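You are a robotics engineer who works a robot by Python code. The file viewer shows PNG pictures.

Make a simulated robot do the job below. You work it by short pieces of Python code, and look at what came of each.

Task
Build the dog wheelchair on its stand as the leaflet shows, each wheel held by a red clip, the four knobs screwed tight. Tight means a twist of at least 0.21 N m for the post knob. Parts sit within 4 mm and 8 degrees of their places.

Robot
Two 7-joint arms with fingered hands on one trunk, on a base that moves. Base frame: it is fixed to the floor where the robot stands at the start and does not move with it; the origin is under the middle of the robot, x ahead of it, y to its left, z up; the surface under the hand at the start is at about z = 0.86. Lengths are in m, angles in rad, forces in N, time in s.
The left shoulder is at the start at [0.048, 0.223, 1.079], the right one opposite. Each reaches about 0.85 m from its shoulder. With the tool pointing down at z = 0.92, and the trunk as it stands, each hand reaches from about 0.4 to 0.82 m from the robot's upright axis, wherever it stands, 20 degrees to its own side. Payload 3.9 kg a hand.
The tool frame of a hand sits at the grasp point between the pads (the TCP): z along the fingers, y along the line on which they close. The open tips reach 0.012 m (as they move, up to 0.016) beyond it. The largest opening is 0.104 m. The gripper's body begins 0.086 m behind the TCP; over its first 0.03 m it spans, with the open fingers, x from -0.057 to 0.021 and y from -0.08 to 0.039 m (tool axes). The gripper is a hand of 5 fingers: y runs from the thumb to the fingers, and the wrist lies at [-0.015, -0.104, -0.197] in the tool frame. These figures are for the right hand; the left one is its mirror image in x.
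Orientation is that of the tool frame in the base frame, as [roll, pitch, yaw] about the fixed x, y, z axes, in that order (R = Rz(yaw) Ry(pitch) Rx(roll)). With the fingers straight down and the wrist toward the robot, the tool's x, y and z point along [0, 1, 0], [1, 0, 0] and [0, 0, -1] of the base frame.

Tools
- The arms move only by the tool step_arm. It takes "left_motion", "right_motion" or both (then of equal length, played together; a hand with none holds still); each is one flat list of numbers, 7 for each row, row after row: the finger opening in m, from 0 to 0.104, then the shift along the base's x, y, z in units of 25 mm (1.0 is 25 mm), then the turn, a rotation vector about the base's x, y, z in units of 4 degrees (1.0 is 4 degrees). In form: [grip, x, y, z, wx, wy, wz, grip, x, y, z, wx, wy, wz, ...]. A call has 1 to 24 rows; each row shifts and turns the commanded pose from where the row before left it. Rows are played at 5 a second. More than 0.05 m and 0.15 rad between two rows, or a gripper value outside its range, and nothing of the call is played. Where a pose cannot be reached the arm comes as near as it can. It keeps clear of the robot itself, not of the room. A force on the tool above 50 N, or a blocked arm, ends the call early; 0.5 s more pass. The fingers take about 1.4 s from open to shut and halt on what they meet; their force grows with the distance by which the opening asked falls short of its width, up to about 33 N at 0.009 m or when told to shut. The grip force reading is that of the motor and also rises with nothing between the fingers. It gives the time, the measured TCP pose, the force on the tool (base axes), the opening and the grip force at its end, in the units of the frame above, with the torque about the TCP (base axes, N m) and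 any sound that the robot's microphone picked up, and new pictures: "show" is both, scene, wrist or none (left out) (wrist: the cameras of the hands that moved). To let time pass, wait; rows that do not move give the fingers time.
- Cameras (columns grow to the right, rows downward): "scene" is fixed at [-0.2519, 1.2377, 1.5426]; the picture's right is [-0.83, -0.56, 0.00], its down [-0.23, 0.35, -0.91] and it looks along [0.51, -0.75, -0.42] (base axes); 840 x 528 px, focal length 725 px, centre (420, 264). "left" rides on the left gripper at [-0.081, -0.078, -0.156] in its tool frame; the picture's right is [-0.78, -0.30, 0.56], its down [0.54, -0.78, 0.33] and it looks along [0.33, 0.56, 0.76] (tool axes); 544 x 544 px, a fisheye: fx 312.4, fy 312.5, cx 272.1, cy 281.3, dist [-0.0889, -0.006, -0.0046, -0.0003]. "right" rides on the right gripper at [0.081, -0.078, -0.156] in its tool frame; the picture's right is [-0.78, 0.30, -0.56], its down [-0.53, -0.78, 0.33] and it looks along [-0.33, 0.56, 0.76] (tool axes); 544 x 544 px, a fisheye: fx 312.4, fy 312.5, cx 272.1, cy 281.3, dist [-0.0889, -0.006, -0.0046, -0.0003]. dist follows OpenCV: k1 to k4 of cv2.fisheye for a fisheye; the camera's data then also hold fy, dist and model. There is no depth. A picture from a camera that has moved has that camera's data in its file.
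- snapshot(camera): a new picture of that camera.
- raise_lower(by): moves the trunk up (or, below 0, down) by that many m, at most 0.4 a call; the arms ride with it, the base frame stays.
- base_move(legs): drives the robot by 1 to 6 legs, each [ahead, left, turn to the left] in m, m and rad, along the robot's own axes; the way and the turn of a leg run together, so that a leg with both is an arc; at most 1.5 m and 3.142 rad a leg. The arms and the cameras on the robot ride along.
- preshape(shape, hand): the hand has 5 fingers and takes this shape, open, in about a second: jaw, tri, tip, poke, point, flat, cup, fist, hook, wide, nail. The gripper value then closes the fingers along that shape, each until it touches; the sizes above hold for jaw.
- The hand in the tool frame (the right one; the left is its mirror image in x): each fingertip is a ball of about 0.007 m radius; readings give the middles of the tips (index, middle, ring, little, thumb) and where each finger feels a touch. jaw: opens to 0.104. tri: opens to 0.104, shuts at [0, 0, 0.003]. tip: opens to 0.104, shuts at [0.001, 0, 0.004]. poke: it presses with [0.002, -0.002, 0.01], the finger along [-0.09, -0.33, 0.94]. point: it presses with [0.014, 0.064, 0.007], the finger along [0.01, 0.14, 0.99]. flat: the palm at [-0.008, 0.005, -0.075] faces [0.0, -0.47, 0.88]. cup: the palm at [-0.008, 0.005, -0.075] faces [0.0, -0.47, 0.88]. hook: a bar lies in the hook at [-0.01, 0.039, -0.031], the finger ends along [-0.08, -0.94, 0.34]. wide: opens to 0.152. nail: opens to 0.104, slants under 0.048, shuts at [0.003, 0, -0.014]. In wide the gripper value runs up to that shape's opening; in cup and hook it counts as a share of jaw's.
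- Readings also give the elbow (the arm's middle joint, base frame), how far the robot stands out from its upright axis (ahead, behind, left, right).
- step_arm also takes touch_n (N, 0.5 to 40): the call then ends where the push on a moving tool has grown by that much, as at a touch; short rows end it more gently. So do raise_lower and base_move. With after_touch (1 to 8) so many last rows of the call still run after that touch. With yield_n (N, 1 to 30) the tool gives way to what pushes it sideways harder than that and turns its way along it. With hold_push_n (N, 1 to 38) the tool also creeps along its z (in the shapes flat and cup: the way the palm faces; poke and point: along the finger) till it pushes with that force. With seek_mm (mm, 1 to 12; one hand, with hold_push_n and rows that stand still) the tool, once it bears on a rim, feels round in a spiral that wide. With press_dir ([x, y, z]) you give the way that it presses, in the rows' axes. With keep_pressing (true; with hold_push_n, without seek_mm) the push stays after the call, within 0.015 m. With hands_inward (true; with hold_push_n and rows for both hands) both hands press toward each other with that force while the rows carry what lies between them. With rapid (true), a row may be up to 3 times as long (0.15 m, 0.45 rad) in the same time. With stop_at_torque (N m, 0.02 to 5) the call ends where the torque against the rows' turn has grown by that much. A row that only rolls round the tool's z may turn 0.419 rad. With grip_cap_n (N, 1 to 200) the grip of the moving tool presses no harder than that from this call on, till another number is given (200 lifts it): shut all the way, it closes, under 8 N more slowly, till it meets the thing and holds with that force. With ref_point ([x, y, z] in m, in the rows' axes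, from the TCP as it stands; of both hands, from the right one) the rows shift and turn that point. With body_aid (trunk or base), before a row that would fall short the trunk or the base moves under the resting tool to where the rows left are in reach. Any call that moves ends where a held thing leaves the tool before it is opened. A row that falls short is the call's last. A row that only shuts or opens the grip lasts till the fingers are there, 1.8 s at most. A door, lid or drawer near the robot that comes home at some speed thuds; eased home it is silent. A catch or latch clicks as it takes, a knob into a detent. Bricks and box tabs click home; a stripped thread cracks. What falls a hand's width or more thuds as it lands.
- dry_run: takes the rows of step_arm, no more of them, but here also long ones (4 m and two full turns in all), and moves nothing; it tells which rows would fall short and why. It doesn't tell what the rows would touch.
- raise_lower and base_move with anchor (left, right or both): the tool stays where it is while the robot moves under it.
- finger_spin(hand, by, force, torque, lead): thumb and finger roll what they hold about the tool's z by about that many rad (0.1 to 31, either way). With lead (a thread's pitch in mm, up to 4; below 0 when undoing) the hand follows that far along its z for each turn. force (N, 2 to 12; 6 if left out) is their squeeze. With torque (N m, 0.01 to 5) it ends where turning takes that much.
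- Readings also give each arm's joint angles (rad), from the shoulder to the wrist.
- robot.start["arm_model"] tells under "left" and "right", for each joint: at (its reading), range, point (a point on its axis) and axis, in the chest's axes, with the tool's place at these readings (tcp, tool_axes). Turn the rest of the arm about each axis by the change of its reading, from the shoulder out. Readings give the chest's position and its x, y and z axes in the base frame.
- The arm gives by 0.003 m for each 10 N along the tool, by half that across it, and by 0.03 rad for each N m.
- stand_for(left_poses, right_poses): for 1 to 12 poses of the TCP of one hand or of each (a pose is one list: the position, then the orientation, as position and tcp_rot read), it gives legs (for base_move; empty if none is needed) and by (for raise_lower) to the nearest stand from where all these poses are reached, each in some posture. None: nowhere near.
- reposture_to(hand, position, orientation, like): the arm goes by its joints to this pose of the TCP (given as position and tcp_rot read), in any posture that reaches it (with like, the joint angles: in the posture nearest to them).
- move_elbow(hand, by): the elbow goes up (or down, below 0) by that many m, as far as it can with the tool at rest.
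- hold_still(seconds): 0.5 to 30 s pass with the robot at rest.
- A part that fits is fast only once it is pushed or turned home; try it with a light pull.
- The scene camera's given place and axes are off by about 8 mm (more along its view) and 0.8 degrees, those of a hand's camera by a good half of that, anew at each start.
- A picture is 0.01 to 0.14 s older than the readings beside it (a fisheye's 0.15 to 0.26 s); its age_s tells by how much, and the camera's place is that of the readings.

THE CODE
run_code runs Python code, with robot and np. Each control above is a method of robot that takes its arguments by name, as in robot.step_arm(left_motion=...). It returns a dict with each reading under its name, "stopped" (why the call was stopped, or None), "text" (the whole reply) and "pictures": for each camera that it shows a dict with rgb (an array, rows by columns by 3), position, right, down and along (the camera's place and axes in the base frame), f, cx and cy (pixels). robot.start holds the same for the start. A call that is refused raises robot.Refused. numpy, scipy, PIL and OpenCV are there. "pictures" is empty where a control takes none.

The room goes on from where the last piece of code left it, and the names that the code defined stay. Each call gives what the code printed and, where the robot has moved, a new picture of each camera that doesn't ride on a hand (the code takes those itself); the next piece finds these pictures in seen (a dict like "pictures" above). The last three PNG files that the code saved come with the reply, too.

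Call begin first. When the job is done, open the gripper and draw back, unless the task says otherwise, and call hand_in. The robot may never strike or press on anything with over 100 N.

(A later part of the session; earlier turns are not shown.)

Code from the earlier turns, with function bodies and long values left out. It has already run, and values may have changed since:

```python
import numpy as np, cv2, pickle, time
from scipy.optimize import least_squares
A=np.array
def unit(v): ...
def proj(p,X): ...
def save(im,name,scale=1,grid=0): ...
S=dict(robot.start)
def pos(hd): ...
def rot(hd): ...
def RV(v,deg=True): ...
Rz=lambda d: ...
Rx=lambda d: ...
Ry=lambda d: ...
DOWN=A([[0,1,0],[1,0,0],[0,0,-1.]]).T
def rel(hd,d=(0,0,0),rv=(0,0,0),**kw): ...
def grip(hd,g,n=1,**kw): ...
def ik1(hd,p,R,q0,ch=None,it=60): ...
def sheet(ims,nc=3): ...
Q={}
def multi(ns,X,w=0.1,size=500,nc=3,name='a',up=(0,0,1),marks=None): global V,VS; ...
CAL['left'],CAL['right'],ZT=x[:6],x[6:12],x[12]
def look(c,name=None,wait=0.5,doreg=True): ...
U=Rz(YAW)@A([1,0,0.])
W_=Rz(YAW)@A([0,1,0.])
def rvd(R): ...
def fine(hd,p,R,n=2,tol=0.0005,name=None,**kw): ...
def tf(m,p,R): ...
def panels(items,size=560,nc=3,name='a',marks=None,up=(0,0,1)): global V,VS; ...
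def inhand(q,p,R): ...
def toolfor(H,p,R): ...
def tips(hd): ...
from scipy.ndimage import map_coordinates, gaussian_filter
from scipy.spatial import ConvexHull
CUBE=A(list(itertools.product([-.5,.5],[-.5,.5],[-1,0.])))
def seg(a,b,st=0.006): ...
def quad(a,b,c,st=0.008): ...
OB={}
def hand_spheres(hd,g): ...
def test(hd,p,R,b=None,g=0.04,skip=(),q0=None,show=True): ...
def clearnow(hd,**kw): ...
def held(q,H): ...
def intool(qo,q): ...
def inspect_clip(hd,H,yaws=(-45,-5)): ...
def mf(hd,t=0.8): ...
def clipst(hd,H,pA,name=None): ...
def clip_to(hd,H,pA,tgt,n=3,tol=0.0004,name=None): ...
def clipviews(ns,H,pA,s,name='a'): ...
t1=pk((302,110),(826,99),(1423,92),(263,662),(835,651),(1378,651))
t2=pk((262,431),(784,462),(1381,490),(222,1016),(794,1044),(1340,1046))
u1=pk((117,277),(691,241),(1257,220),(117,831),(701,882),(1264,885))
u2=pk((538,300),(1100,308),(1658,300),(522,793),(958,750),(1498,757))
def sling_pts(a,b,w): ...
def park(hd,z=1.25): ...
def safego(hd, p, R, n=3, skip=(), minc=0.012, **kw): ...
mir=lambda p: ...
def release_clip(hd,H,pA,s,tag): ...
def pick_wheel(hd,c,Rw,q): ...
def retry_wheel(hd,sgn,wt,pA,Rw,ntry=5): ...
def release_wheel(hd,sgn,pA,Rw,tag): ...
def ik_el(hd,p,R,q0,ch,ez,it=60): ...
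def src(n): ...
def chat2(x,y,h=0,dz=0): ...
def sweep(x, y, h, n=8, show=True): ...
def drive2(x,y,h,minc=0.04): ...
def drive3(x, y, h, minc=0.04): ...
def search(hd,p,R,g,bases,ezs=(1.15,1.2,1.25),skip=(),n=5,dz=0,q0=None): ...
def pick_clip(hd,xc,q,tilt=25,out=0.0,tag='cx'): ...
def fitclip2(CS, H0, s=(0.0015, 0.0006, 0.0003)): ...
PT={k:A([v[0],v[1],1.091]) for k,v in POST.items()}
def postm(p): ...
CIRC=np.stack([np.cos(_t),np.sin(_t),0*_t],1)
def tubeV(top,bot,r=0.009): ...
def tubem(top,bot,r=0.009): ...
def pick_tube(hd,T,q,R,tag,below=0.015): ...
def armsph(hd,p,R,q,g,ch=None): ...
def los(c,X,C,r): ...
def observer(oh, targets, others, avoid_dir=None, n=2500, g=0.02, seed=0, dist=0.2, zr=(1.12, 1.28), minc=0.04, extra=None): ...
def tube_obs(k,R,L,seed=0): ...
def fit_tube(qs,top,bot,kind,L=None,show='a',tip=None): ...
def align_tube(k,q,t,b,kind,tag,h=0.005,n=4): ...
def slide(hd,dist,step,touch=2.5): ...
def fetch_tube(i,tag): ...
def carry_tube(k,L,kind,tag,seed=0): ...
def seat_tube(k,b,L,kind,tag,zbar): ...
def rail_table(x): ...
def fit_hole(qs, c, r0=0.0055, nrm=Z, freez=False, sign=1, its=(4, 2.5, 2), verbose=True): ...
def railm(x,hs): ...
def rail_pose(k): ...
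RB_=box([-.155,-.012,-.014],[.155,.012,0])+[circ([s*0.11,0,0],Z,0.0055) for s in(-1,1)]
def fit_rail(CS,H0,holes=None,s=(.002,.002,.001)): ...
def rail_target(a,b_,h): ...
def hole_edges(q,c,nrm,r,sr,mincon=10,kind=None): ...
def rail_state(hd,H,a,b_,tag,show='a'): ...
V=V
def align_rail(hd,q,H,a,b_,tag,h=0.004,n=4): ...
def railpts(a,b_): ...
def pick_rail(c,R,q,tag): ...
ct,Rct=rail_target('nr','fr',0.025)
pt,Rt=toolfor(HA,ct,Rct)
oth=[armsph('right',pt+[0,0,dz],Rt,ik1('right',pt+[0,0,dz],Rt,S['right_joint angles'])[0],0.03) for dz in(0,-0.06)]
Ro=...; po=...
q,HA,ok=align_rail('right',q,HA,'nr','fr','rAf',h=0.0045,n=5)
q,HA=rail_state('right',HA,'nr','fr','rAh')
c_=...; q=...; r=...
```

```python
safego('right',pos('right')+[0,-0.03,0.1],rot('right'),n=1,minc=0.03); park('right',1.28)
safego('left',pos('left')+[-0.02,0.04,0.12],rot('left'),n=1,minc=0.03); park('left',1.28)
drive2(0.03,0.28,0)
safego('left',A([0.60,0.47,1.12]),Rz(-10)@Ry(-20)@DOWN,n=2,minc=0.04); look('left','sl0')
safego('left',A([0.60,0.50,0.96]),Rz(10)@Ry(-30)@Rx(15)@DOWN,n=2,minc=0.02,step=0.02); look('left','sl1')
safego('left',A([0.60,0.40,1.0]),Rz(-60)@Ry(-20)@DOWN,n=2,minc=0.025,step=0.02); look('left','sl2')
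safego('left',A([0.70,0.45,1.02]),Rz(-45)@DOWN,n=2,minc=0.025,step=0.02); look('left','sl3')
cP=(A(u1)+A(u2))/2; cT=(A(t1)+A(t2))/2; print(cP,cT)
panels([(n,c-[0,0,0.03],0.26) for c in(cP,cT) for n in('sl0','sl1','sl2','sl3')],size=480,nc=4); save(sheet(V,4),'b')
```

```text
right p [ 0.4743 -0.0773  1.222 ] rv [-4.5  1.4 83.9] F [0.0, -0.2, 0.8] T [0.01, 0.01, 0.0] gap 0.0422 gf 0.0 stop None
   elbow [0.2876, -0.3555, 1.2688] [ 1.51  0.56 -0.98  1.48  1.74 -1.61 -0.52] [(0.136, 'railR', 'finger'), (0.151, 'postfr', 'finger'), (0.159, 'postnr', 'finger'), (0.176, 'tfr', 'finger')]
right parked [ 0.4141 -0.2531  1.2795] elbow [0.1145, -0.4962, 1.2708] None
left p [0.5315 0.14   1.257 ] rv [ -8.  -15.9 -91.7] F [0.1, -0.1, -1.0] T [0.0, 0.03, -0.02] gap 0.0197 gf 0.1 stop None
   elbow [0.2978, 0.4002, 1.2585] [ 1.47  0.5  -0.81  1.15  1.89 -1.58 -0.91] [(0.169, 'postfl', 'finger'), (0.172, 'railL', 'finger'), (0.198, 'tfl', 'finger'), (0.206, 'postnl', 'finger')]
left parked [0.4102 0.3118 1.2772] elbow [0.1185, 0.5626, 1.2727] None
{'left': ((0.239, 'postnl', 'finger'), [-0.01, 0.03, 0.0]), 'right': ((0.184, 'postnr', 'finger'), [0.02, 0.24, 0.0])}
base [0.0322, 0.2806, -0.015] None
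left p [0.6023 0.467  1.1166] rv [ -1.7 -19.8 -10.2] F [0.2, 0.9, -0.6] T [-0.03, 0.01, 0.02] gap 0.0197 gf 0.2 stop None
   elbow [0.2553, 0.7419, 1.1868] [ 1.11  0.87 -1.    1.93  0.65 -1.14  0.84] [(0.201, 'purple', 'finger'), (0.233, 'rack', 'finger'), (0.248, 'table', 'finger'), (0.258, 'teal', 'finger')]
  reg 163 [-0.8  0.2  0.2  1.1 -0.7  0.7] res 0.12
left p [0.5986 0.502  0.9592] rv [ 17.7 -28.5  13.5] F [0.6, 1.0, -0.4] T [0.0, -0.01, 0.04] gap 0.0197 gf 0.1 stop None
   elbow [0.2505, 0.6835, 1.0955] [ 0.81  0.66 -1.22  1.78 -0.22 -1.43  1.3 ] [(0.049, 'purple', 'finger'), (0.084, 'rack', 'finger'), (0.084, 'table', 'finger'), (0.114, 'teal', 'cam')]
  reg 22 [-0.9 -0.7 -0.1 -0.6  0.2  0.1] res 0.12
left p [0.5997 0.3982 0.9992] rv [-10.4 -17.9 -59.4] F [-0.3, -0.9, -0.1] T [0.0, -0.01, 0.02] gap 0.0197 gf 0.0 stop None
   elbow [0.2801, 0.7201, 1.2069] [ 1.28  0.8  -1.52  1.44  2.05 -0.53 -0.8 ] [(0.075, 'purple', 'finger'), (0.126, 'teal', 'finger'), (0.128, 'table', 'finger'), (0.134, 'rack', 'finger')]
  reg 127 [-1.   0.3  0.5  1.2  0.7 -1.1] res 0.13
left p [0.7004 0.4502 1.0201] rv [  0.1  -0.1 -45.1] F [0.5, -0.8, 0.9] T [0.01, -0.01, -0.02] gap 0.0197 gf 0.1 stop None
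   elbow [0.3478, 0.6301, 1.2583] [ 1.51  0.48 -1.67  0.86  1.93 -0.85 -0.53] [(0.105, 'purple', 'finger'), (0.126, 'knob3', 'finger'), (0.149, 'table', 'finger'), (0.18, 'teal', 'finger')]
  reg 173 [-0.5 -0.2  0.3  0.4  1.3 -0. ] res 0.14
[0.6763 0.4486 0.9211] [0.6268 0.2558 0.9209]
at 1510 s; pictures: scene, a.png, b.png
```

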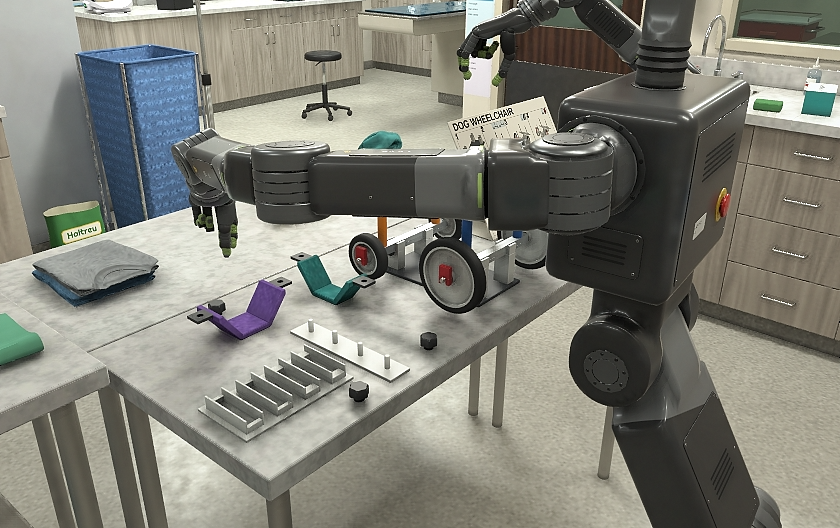

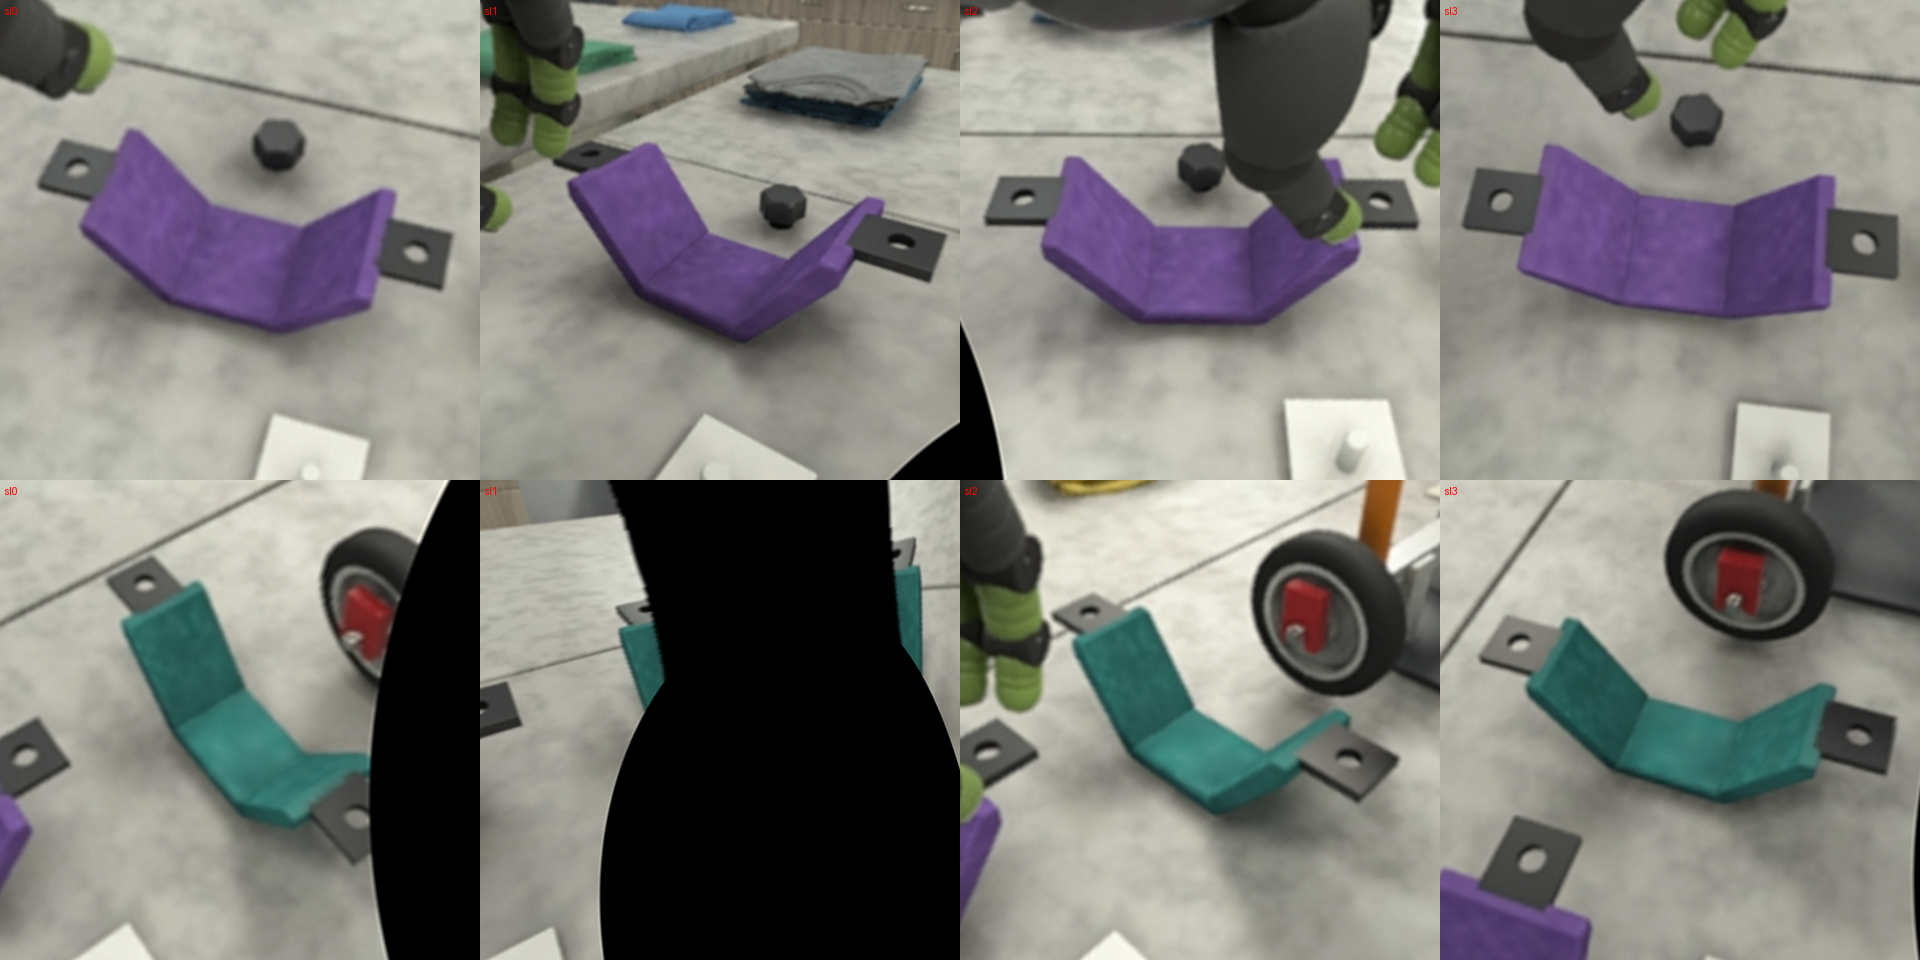

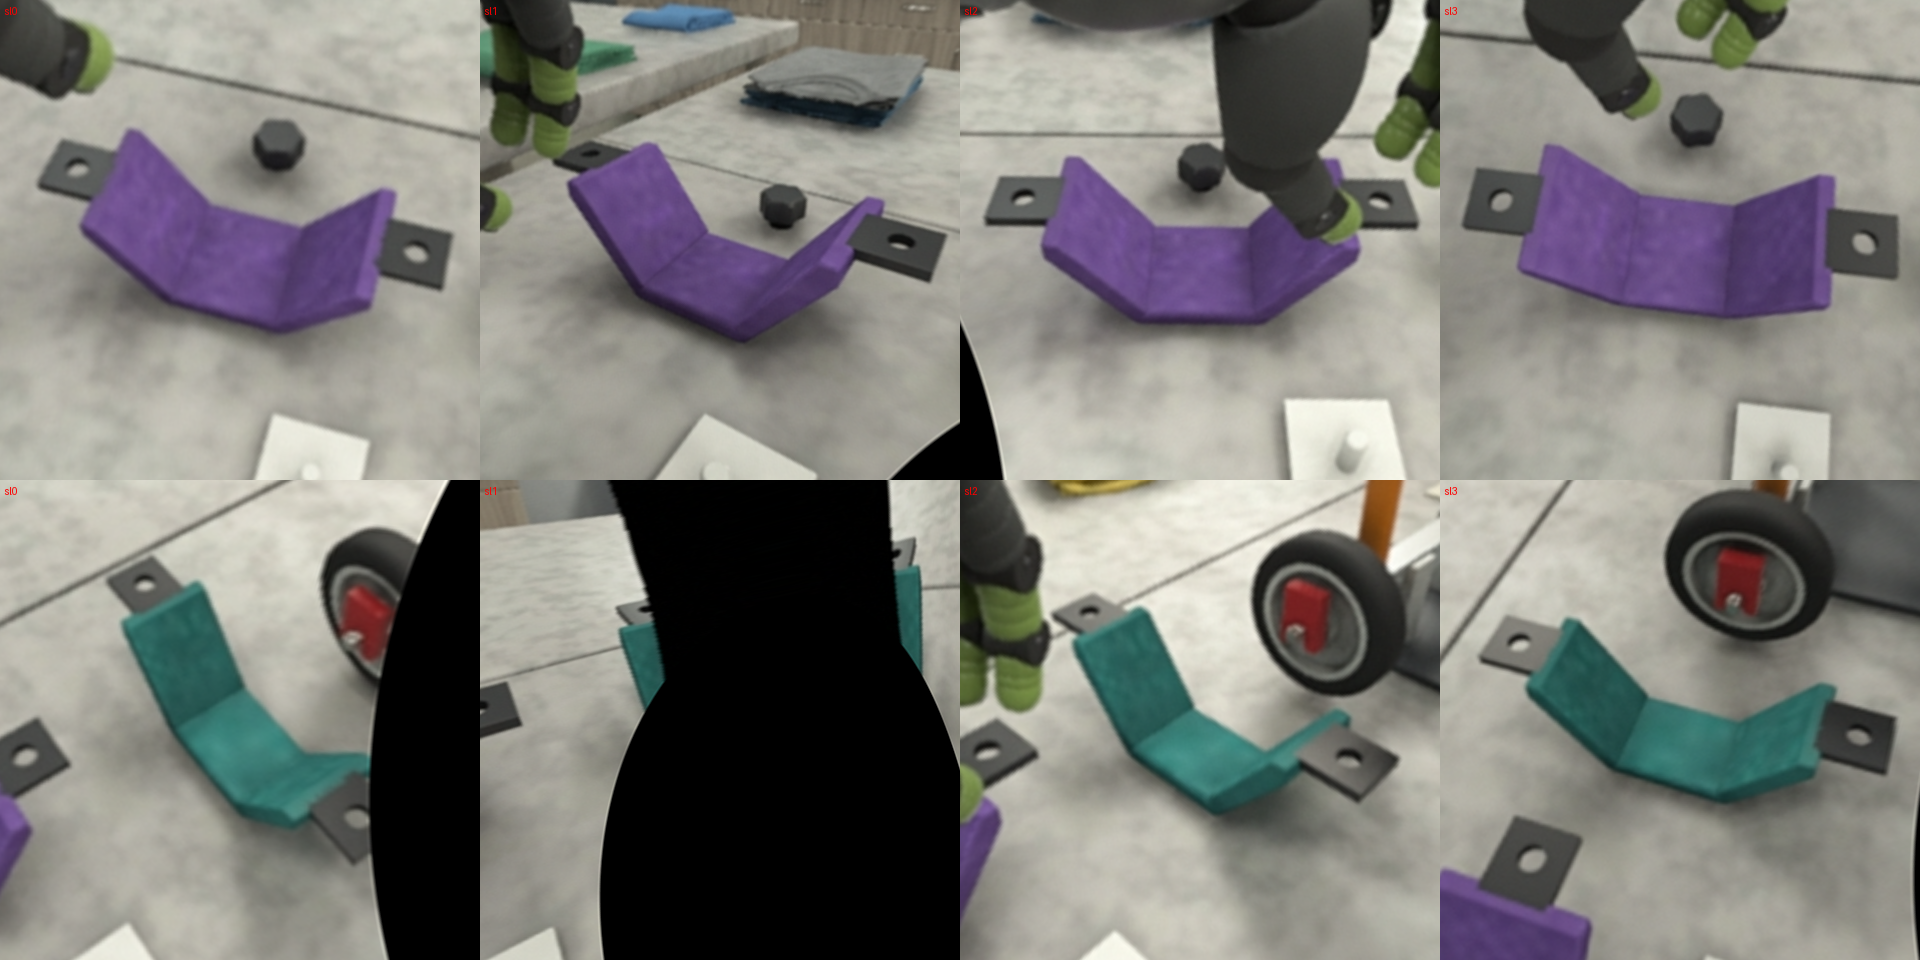

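```python
def chan(q,kind):
    if kind not in q:
        g=q['rgb'].astype(float); r,gg,b=g[...,0],g[...,1],g[...,2]
        q[kind]={'red':lambda:(r-np.maximum(gg,b)*0.5-np.minimum(gg,b)*0.5),'blue':lambda:(b-r),'orange':lambda:(r-b),'dark':lambda:255-g.mean(2),'purple':lambda:np.minimum(r,b)*0.7+0.3*b-gg,'teal':lambda:(gg*0.7+0.3*b-r),'bright':lambda:g.mean(2)}[kind]()
        q[kind]=gaussian_filter(q[kind],0.5)
    return q[kind]
from matplotlib.path import Path as _P
```

```text
Traceback (most recent call last):
  File "code170", line 7, in <module>
    from matplotlib.path import Path as _P
ModuleNotFoundError: No module named 'matplotlib'
at 1510 s; pictures: none, as the robot has not moved
```

```python
def inside(hull,uv,m=0.0):
    return (uv@hull.equations[:,:2].T+hull.equations[:,2]).max(1)<m
def silfit2(qs,model,x0,sig,its=(6,3,2,2),ds=2.5,mincon=12,verbose=True,masks=None):
    # model(x)-> list of (vertices, colour kind, is_hole); a hole is given by its top and bottom rings
    x=A(x0,float); x0=A(x0,float); sig=A(sig,float)
    for sr in its:
        P=model(x); off=np.cumsum([0]+[len(p[0]) for p in P]); Vx=np.vstack([p[0] for p in P]); E=[]
        for iq,q in enumerate(qs):
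            UV=[proj(q,p[0]) for p in P]; HU=[ConvexHull(u) for u in UV]
            for k,(Vk,kind,hole) in enumerate(P):
                uv=UV[k]
                if hole:
                    m=len(Vk)//2; h1,h2=ConvexHull(uv[:m]),ConvexHull(uv[m:]); I=np.arange(2*m); J=np.r_[np.roll(np.arange(m),-1),m+np.roll(np.arange(m),-1)]; Tt=np.zeros((2*m,1))
                    keep=np.r_[inside(h2,uv[:m],-0.3),inside(h1,uv[m:],-0.3)]; I,J,Tt=I[keep],J[keep],Tt[keep]; cen=np.where((I<m)[:,None],uv[:m].mean(0),uv[m:].mean(0))
                else:
                    hv=HU[k].vertices; cen=uv[hv].mean(0); I=[];J=[];Tt=[]
                    for a,b in zip(hv,np.roll(hv,-1)):
                        m=max(1,int(np.linalg.norm(uv[b]-uv[a])/ds))
                        for t in (np.arange(m)+.5)/m: I.append(a);J.append(b);Tt.append(t)
                    I,J,Tt=A(I),A(J),A(Tt)[:,None]
                if len(I)<2: continue
                X=Vk[I]*(1-Tt)+Vk[J]*Tt; u0=proj(q,X); tg=proj(q,X+1e-3*(Vk[J]-Vk[I]))-u0; n=np.stack([tg[:,1],-tg[:,0]],1); n/=np.linalg.norm(n,axis=1)[:,None]; n*=np.sign(((u0-cen)*n).sum(1))[:,None]
                ok=(np.hypot(u0[:,0]-272,u0[:,1]-281)<290)&(u0.min(1)>4)&(u0.max(1)<540) if q['cam']!='scene' else np.ones(len(u0),bool)
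                ok&=(X-q['position'])@q['along']>0
                for j in range(len(P)):
                    if j!=k and not P[j][2] and not (hole and P[j][1]=='dark'): ok&=~inside(HU[j],u0,1.5)
                if masks is not None and masks[iq] is not None: ok&=los_pts(q['position'],X,*masks[iq])
                s_=min(sr,3) if hole else sr
                s=np.arange(-s_-1,s_+1.01,0.1); xy=u0[:,None]+s[None,:,None]*n[:,None]
                pr=map_coordinates(chan(q,kind),[xy[...,1],xy[...,0]],order=1,mode='nearest'); d=pr[:,:-20]-pr[:,20:]; kk=d.argmax(1); i=np.arange(len(kk))
                ok&=(d[i,kk]>mincon)&(kk>0)&(kk<d.shape[1]-1)
                if ok.sum(): E.append((iq,I[ok]+off[k],J[ok]+off[k],Tt[ok],(u0+s[kk+10][:,None]*n)[ok],n[ok]))
        EE=[(qs[iq],)+tuple(np.concatenate([e[j] for e in E if e[0]==iq]) for j in range(1,6)) for iq in range(len(qs)) if any(e[0]==iq for e in E)]
        def f(y):
            Vx=np.vstack([p[0] for p in model(y)]); r=np.concatenate([((proj(q,Vx[I]*(1-Tt)+Vx[J]*Tt)-uv)*n).sum(1)/0.3 for q,I,J,Tt,uv,n in EE])
            return np.r_[np.sign(r)*np.sqrt(np.log1p(r*r)),(y-x0)/sig]
        s_=least_squares(f,x,x_scale=sig); x=s_.x
    if verbose: print('fit',x.round(4).tolist(),'n',[len(e[1]) for e in EE],'med %.2f'%(0.3*np.median(np.abs(s_.fun[:-len(x)]))))
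    return x
def los_pts(c,X,C,r):
    d=X-c; L=np.linalg.norm(d,axis=1); d=d/L[:,None]; t=np.clip(d@(C-c).T,0.035,L[:,None]); P=c+t[...,None]*d[:,None]
    return (np.linalg.norm(P-C[None],axis=2)-r[None]).min(1)>0
def sling_parts(d,kind):
    # frame: origin midway between the holes on the tabs' top face, x along the sling
    w,t,a,b,zb,zt,tl,tw,tt,rh=d; P=[]
    P.append((CUBE*[2*a,w,t]+[0,0,zb+t/2],kind,False))
    for s in(1,-1):
        p0,p1=A([s*a,0,zb]),A([s*b,0,zt]); e=unit(p1-p0); n=A([-e[2],0,e[0]])
        P.append((A([p+i*n*t/2+[0,j*w/2,0] for p in(p0,p1) for i in(1,-1) for j in(1,-1)]),kind,False))
        P.append((CUBE*[tl-0.07,tw,tt]+[s*(tl+0.07)/2,0,0],'dark',False))
        P.append((np.vstack([rh*CIRC+[s*0.09,0,0],rh*CIRC+[s*0.09,0,-tt]]),'bright',True))
    return P
def sling_wire(d):
    out=[]
    for Vk,kind,hole in sling_parts(d,''):
        if hole: out+=[np.vstack([Vk[:24],Vk[:1]])]
        else: out+=[Vk[[i,j]] for i in range(8) for j in range(i) if bin(i^j).count('1')==1]
    return out
print(CUBE)
SL={}
for kind,c,yaw,w,ns in(('purple',cP,84.1,0.065,('sl0','sl1','sl2','sl3')),('teal',cT,-5.6,0.05,('sl0','sl2','sl3'))):
    mod=lambda x:[(v@Rz(x[3]).T+x[:3],k,h) for v,k,h in sling_parts(x[4:],kind)]
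    x=silfit2([Q[n] for n in ns],mod,list(c)+[yaw,w,0.008,0.028,0.073,-0.058,-0.003,0.106,0.032,0.004,0.0055],[.003]*3+[2]+[.004]*6+[.003,.003,.001,.001],its=(8,5,3,2,2)); SL[kind]=x
    print('  bottom above table',x[2]+x[8]-x[5]/2-ZT)
ims=[]
for kind,ns in(('purple',('sl1','sl2','sl3')),('teal',('sl0','sl2','sl3'))):
    x=SL[kind]; multi(ns,x[:3]-[0,0,0.025],w=0.23,size=620,nc=3,marks=tf(sling_wire(x[4:]),x[:3],Rz(x[3]))); ims+=V
save(sheet(ims,3),'a')
```

```text
[[-0.5 -0.5 -1. ]
 [-0.5 -0.5  0. ]
 [-0.5  0.5 -1. ]
 [-0.5  0.5  0. ]
 [ 0.5 -0.5 -1. ]
 [ 0.5 -0.5  0. ]
 [ 0.5  0.5 -1. ]
 [ 0.5  0.5  0. ]]
fit [0.6763, 0.4486, 0.9213, 84.1073, 0.0667, 0.0117, 0.0298, 0.0717, -0.0584, -0.0017, 0.1057, 0.0318, 0.0047, 0.0058] n [191, 208, 219, 260] med 0.19
  bottom above table -0.0012828983261330418
fit [0.6265, 0.256, 0.9217, -5.7726, 0.0477, 0.0119, 0.0314, 0.0728, -0.0563, -0.0008, 0.1055, 0.0318, 0.0043, 0.0056] n [127, 187, 199] med 0.19
  bottom above table 0.0010126909415607566
at 1510 s; pictures: a.png
```

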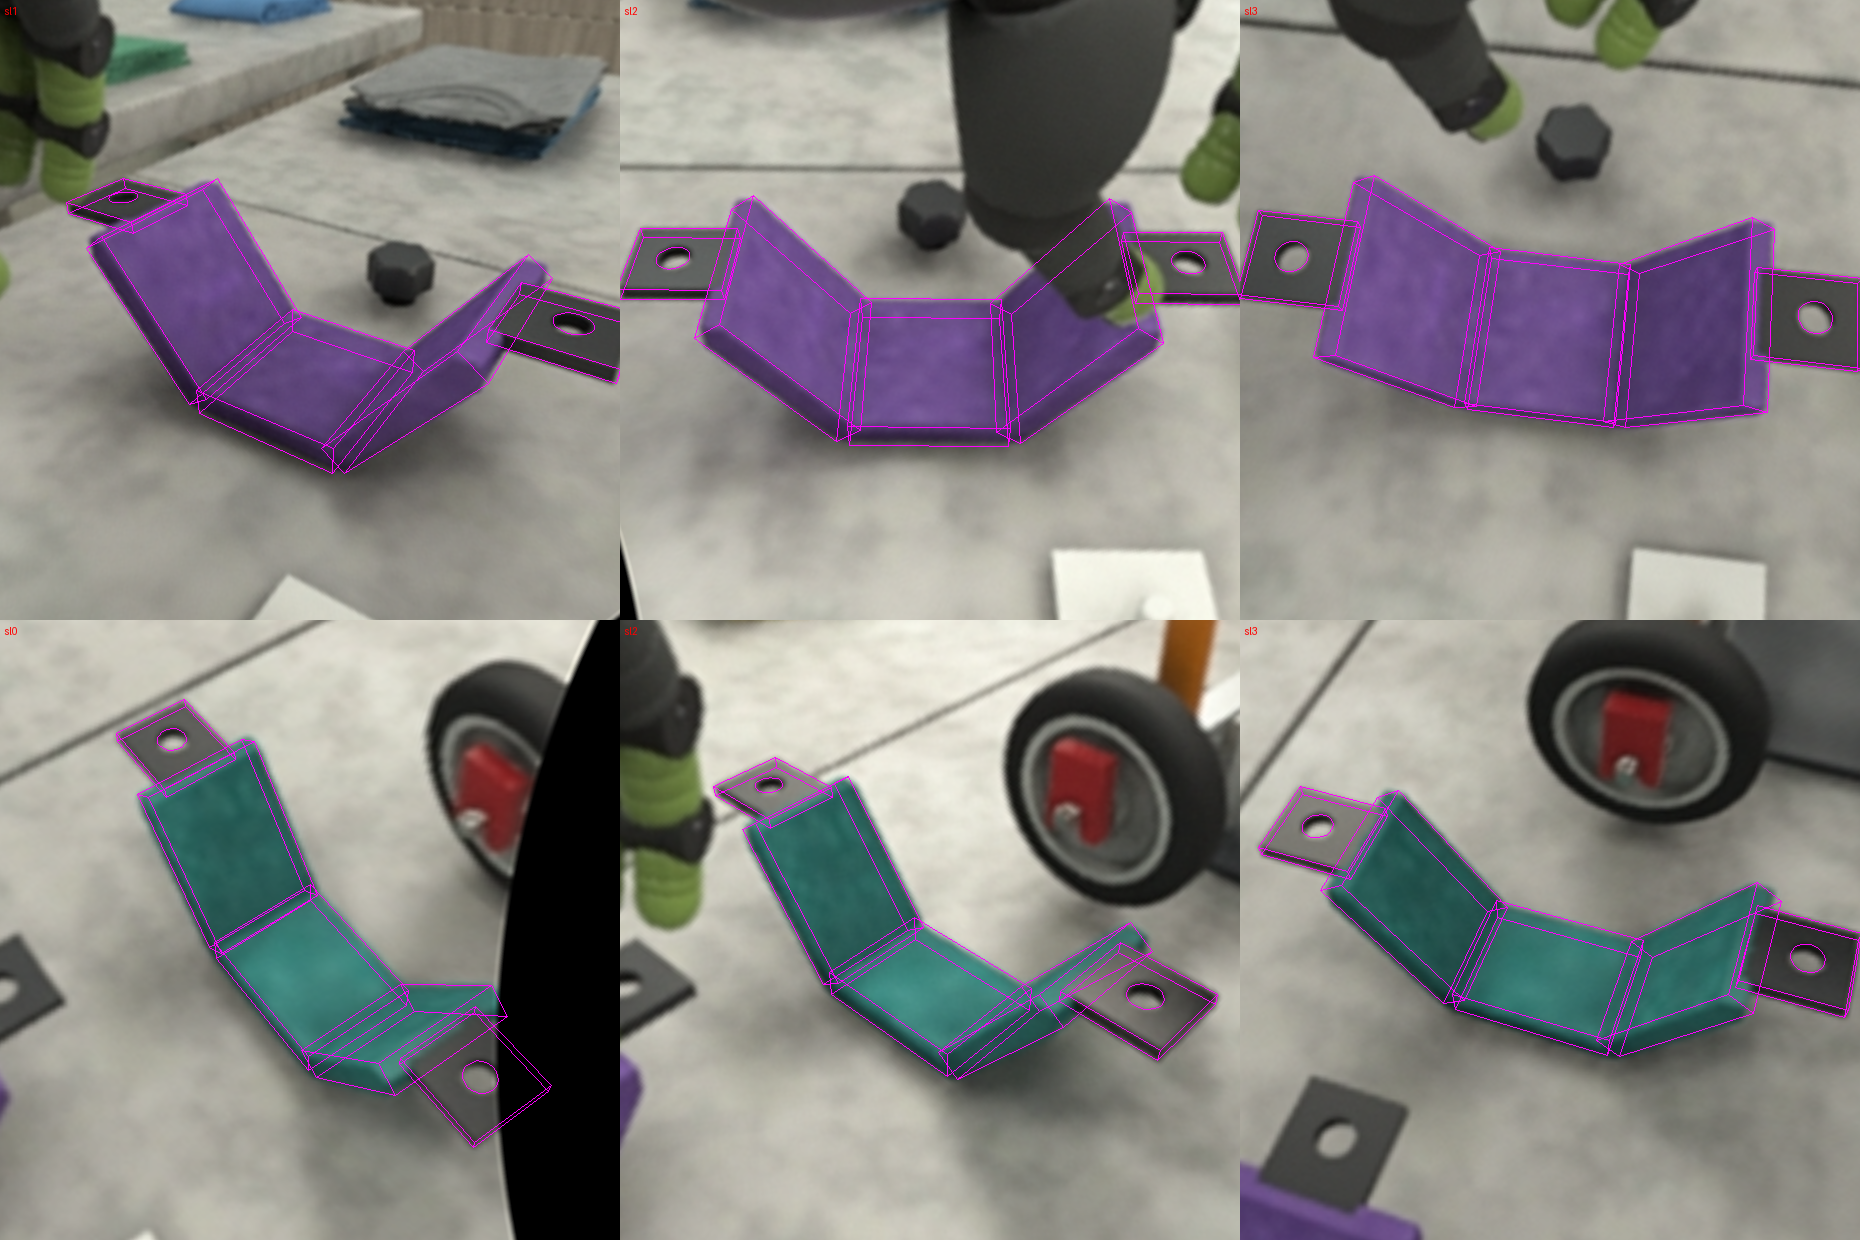

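```python
SD={'purple':[0.068,0.012,0.030,0.072,-0.057,-0.0015,0.1056,0.032,0.004,0.0057],'teal':[0.049,0.012,0.0305,0.0725,-0.057,-0.001,0.1056,0.032,0.004,0.0057]}
def sling_cloud(kind,c,R):
    d=SD[kind]; out=[]
    for Vk,_,hole in sling_parts(d,''):
        if not hole:
            for f in([0,1,2],[4,5,6],[0,1,4],[2,3,6],[0,2,4],[1,3,5]): out.append(quad(Vk[f[0]],Vk[f[1]],Vk[f[2]],0.005))
    return np.vstack(out)@R.T+c
for k in SL: OB[k]=sling_cloud(k,SL[k][:3],Rz(SL[k][3]))
x=SL['purple']; Rp=Rz(x[3]-90)@DOWN; pp=A([x[0],x[1],ZT+0.012])-0.005*Rp[:,0]
test('left',pp,Rp,None,0.082); test('left',pp,Rp,None,0.082,skip=('purple',))
grip('left',0.082,quiet=True); tips('left'); print(S['left_fingertips'])
safego('left',pp+[0,0,0.14],Rp,n=2,minc=0.03)
safego('left',pp+[0,0,0.03],Rp,n=2,minc=0.015,step=0.015); q=look('left','spa'); clearnow('left')
multi([q,look('scene',wait=0)],x[:3]-[0,0,0.025],w=0.23,size=800,nc=2,marks=tf(sling_wire(SD['purple']),x[:3],Rz(x[3])))
```

```text
left [0.6758 0.4436 0.8704] None q [ 1.18  0.46 -1.54  1.04  0.88 -0.74  0.78] err 0.000 margin 0.86 elbow [0.33 0.62 1.16]
   clear [(-0.001, 'table', 'finger'), (0.004, 'purple', 'finger'), (0.012, 'knob3', 'finger'), (0.101, 'rack', 'finger')]
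left [0.6758 0.4436 0.8704] None q [ 1.18  0.46 -1.54  1.04  0.88 -0.74  0.78] err 0.000 margin 0.86 elbow [0.33 0.62 1.16]
   clear [(-0.001, 'table', 'finger'), (0.012, 'knob3', 'finger'), (0.101, 'rack', 'finger'), (0.113, 'teal', 'cam')]
   tips [[-0.0089, 0.0482, 0.0039], [0.0077, 0.0485, 0.0037], [-0.0003, -0.0494, 0.0034]] touch [[-0.0057, 0.0067, 0.0035], [0.0067, 0.007, 0.0038], [0.0002, -0.0105, 0.0032]]
[[-0.0089, 0.0482, 0.0039], [0.0077, 0.0485, 0.0037], [0.0248, -0.0072, -0.0551], [0.0354, -0.0077, -0.0611], [-0.0003, -0.0494, 0.0034]]
left p [0.6764 0.4438 1.0091] rv [-0.2 -0.1 -5.7] F [-0.4, 0.7, -0.5] T [-0.01, 0.01, 0.01] gap 0.0846 gf 0.0 stop None
   elbow [0.3414, 0.6369, 1.3158] [ 1.76  0.5  -2.13  1.28  1.33 -0.69  0.94] [(0.095, 'purple', 'finger'), (0.115, 'knob3', 'finger'), (0.139, 'table', 'finger'), (0.163, 'rack', 'finger')]
left p [0.6741 0.442  0.9   ] rv [-0.1  0.2 -5.8] F [0.4, 0.6, 1.0] T [-0.02, 0.05, -0.05] gap 0.0846 gf 0.1 stop None
   elbow [0.3547, 0.6142, 1.2544] [ 1.56  0.42 -2.17  1.15  1.19 -0.56  1.04] [(0.016, 'knob3', 'finger'), (0.021, 'purple', 'finger'), (0.029, 'table', 'finger'), (0.103, 'rack', 'finger')]
  reg 67 [ 0.   0.1  0.8  0.3  0.6 -0.2] res 0.13
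   clear [(0.016, 'knob3', 'finger'), (0.02, 'purple', 'finger'), (0.028, 'table', 'finger'), (0.101, 'rack', 'finger')]
at 1516 s; pictures: scene, a.png
```

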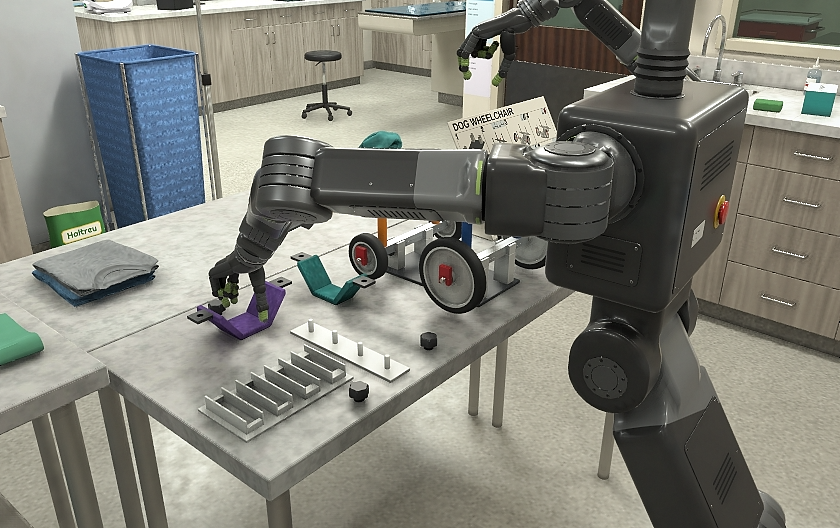

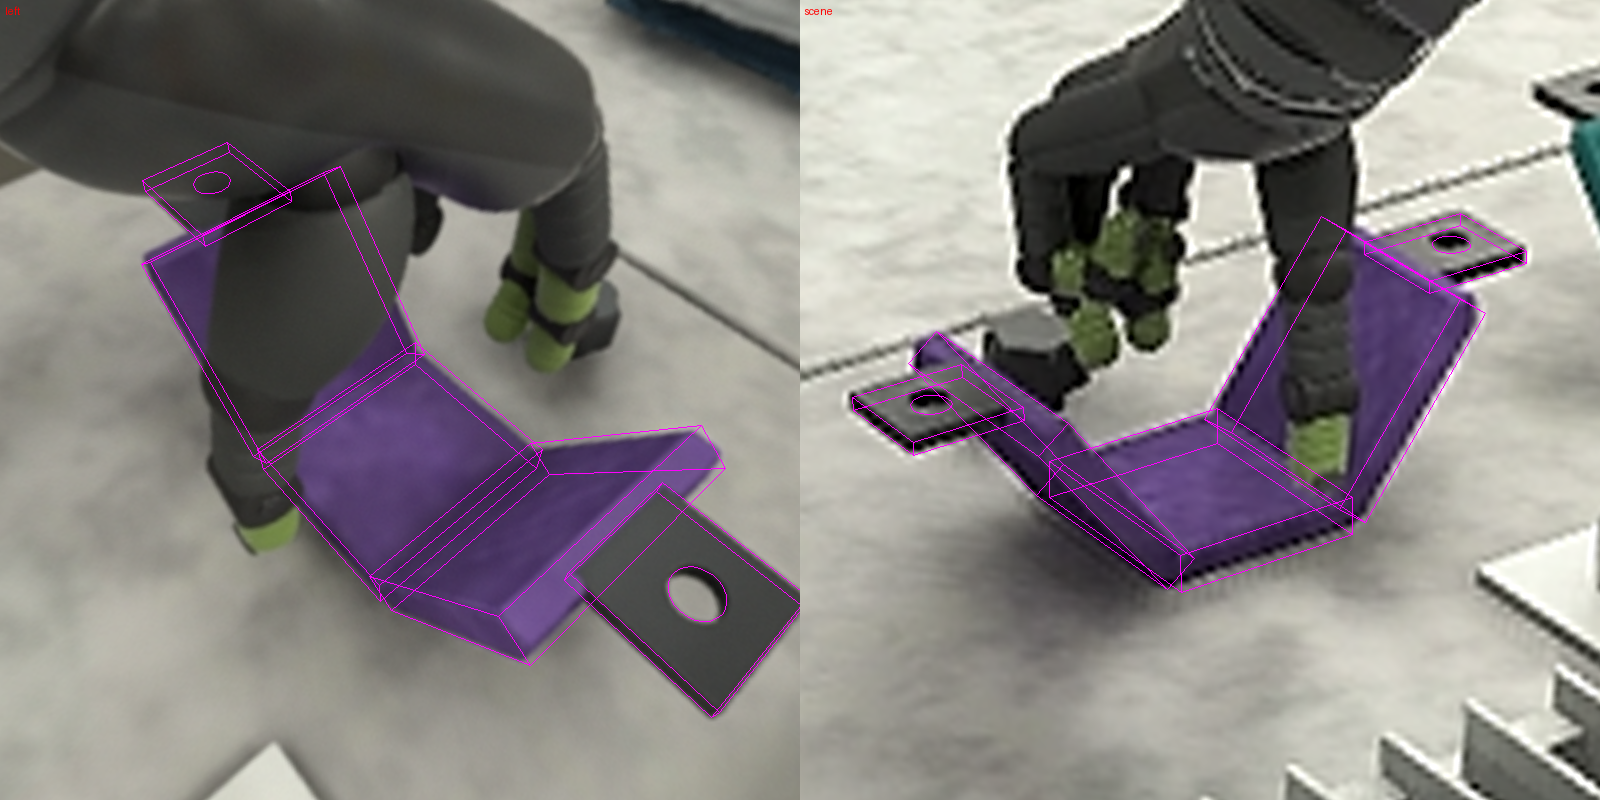

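```python
def touches(hd):
    return S.get(hd+'_touch') if (hd+'_touch') in S['text'] else None
def to_table(hd,n=10,fmax=1.8):
    for i in range(n):
        rel(hd,[0,0,-0.001],quiet=True); F=mf(hd,0.5); print(round(pos(hd)[2]-ZT,4),F.round(1),touches(hd))
        if F[2]>fmax: break
r=rel('left',pp+[0,0,0.012]-q['TP'],rvd(Rp@q['TR'].T),step=0.004,touch_n=1.5,quiet=True); assert not r['stopped']
q=fine('left',pp+[0,0,0.006],Rp,n=2,tol=0.001,touch_n=1.5)
to_table('left'); q=look('left','spb'); print(q['TP']-pp)
multi([q,look('scene',wait=0)],x[:3]-[0,0,0.025],w=0.2,size=800,nc=2)
```

```text
reg 52 [-0.7 -1.1  0.9 -0.2  0.3 -0.5] res 0.15
  err mm [ 0.4  0.3 -6.8] deg [0.01 0.28 0.4 ]
  reg 50 [ 0.1 -0.4  0.5  0.5  0.1 -1.2] res 0.16
  err mm [ 0.3  0.2 -0.3] deg [ 0.02  0.15 -0.11]
0.0164 [-0.2  0.1  0.5] None
0.0158 [-0.2  0.1  0.1] None
0.0142 [-0.1  0.  -0.1] None
0.0141 [-0.1 -0.4  2.4] [None, [0.0129, 0.0451, 0.012], None, None, [-0.0038, -0.048, 0.0119]]
  reg 31 [-0.1  0.6  0.7  0.6  0.7 -0.5] res 0.13
[-0.0008  0.0013  0.0016]
at 1524 s; pictures: scene, a.png
```

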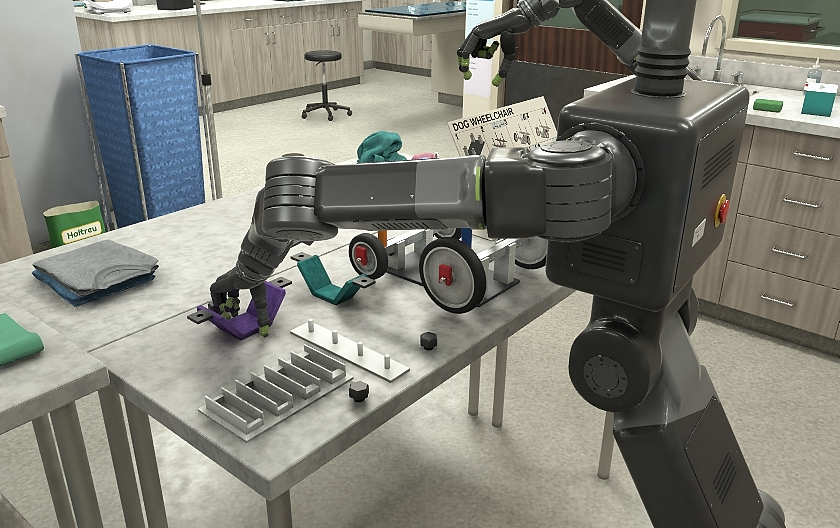

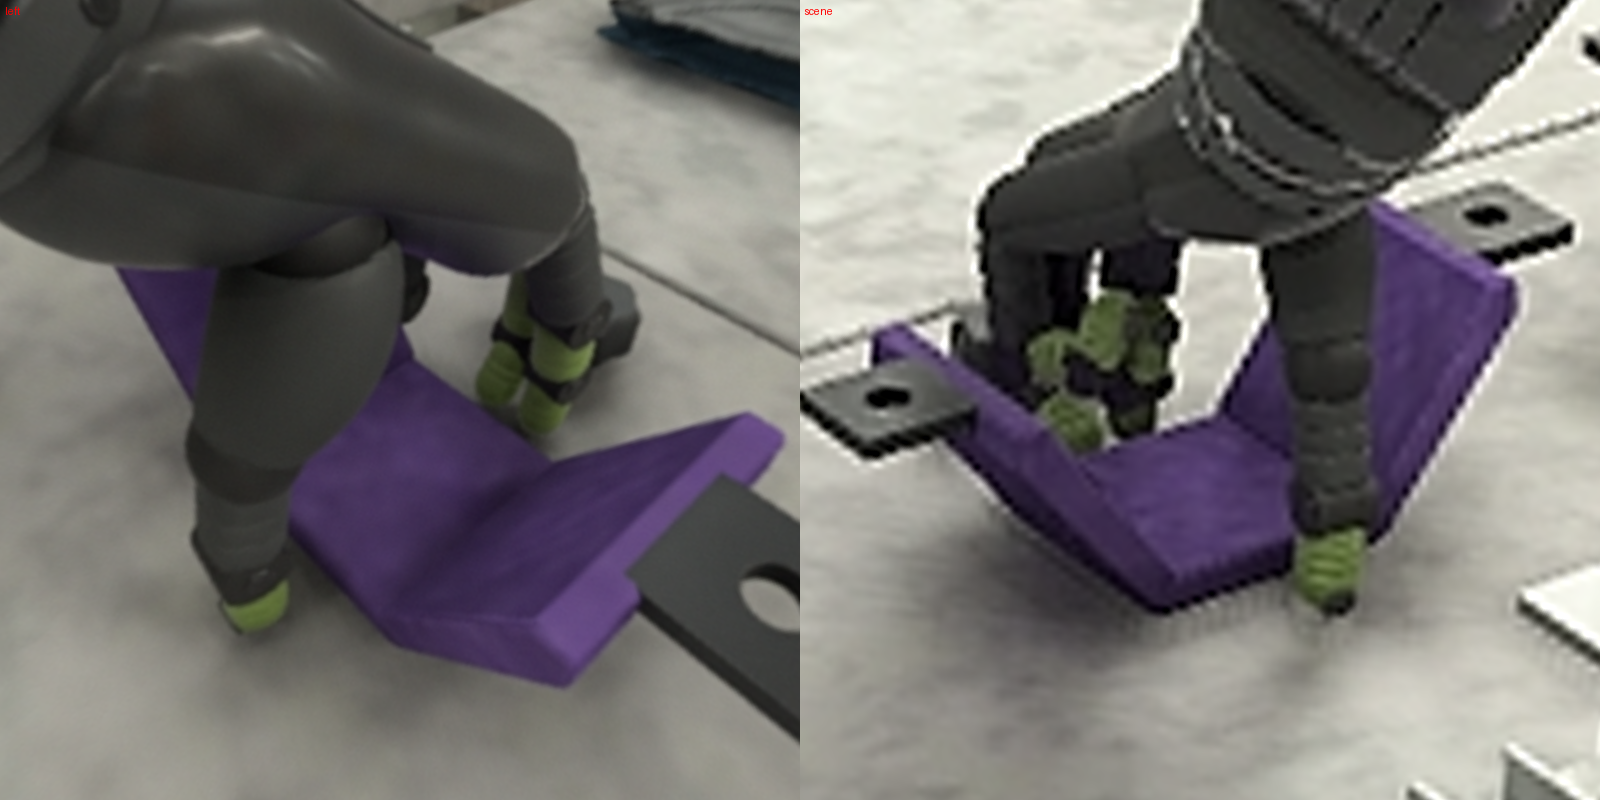

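```python
rel('left',[0,0,0.0003],quiet=True)
grip('left',0.0,n=3,grip_cap_n=14); print(touches('left'),S['left_fingertips'],pos('left')[2]-ZT); q=look('left','spc')
rel('left',[0,0,0.012],step=0.002,quiet=True); print(mf('left'),touches('left'),S['left_finger_gap'])
def hmask(q,hd,g):
    C,r=hand_spheres(hd,g); return C[:-9]@q['TR'].T+q['TP'],r[:-9]*0.9
def fit_sling(kind,CS,H0,masks=None,s=(.002,.002,.0015,.03,.03,.03),its=(5,3,2)):
    P=sling_parts(SD[kind],kind)
    x=silfit2(CS,lambda x:[(v@(RV(x[3:],False)@H0[1]).T+H0[0]+x[:3],k,h) for v,k,h in P],np.zeros(6),s,its=its,masks=masks,ds=3)
    return H0[0]+x[:3],RV(x[3:],False)@H0[1]
HP0=inhand(Q['spb'],x[:3],Rz(x[3])); q2=look('left','spd')
C_,r_=hand_spheres('left',0.066); mk=(C_[:-9],r_[:-9]*0.85)
HP=fit_sling('purple',[intool(q2,q2)],HP0,[mk]); print(HP0[0],HP[0],rvd(HP[1]@HP0[1].T))
c_,R_=held(q2,HP); multi([q2,look('scene',wait=0)],c_-[0,0,0.025],w=0.23,size=800,nc=2,marks=tf(sling_wire(SD['purple']),c_,R_))
```

```text
left p [0.6742 0.4449 0.8726] rv [ 0.1 -0.2 -5.8] F [-0.1, -0.3, 1.0] T [0.03, -0.05, -0.02] gap 0.0632 gf 13.9 stop None
[[-0.0091, 0.032, 0.0033], [0.0091, 0.0332, 0.0042], None, None, [-0.0007, -0.0362, 0.0032]] [[-0.0095, 0.0372, 0.0043], [0.0081, 0.037, 0.0043], [0.0245, -0.0075, -0.0597], [0.0365, -0.0078, -0.0651], [-0.0006, -0.0409, 0.0037]] 0.014183796049723751
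  reg 38 [ 0.1  0.3  0.6  0.5  0.7 -0. ] res 0.13
[ 0.0658  0.1472 -0.64  ] [[-0.0089, 0.0316, 0.0042], [0.0082, 0.0322, 0.0044], None, None, [-0.0001, -0.0367, 0.0032]] 0.0621
  reg 47 [-0.7  0.4  0.8  0.1  0.4  0.5] res 0.13
fit [0.0008, -0.0014, 0.0015, -0.0033, -0.0286, 0.0543] n [137] med 0.19
[ 0.0039  0.0011 -0.0493] [ 0.0047 -0.0003 -0.0478] [-0.1904 -1.6358  3.1098]
at 1530 s; pictures: scene, a.png
```

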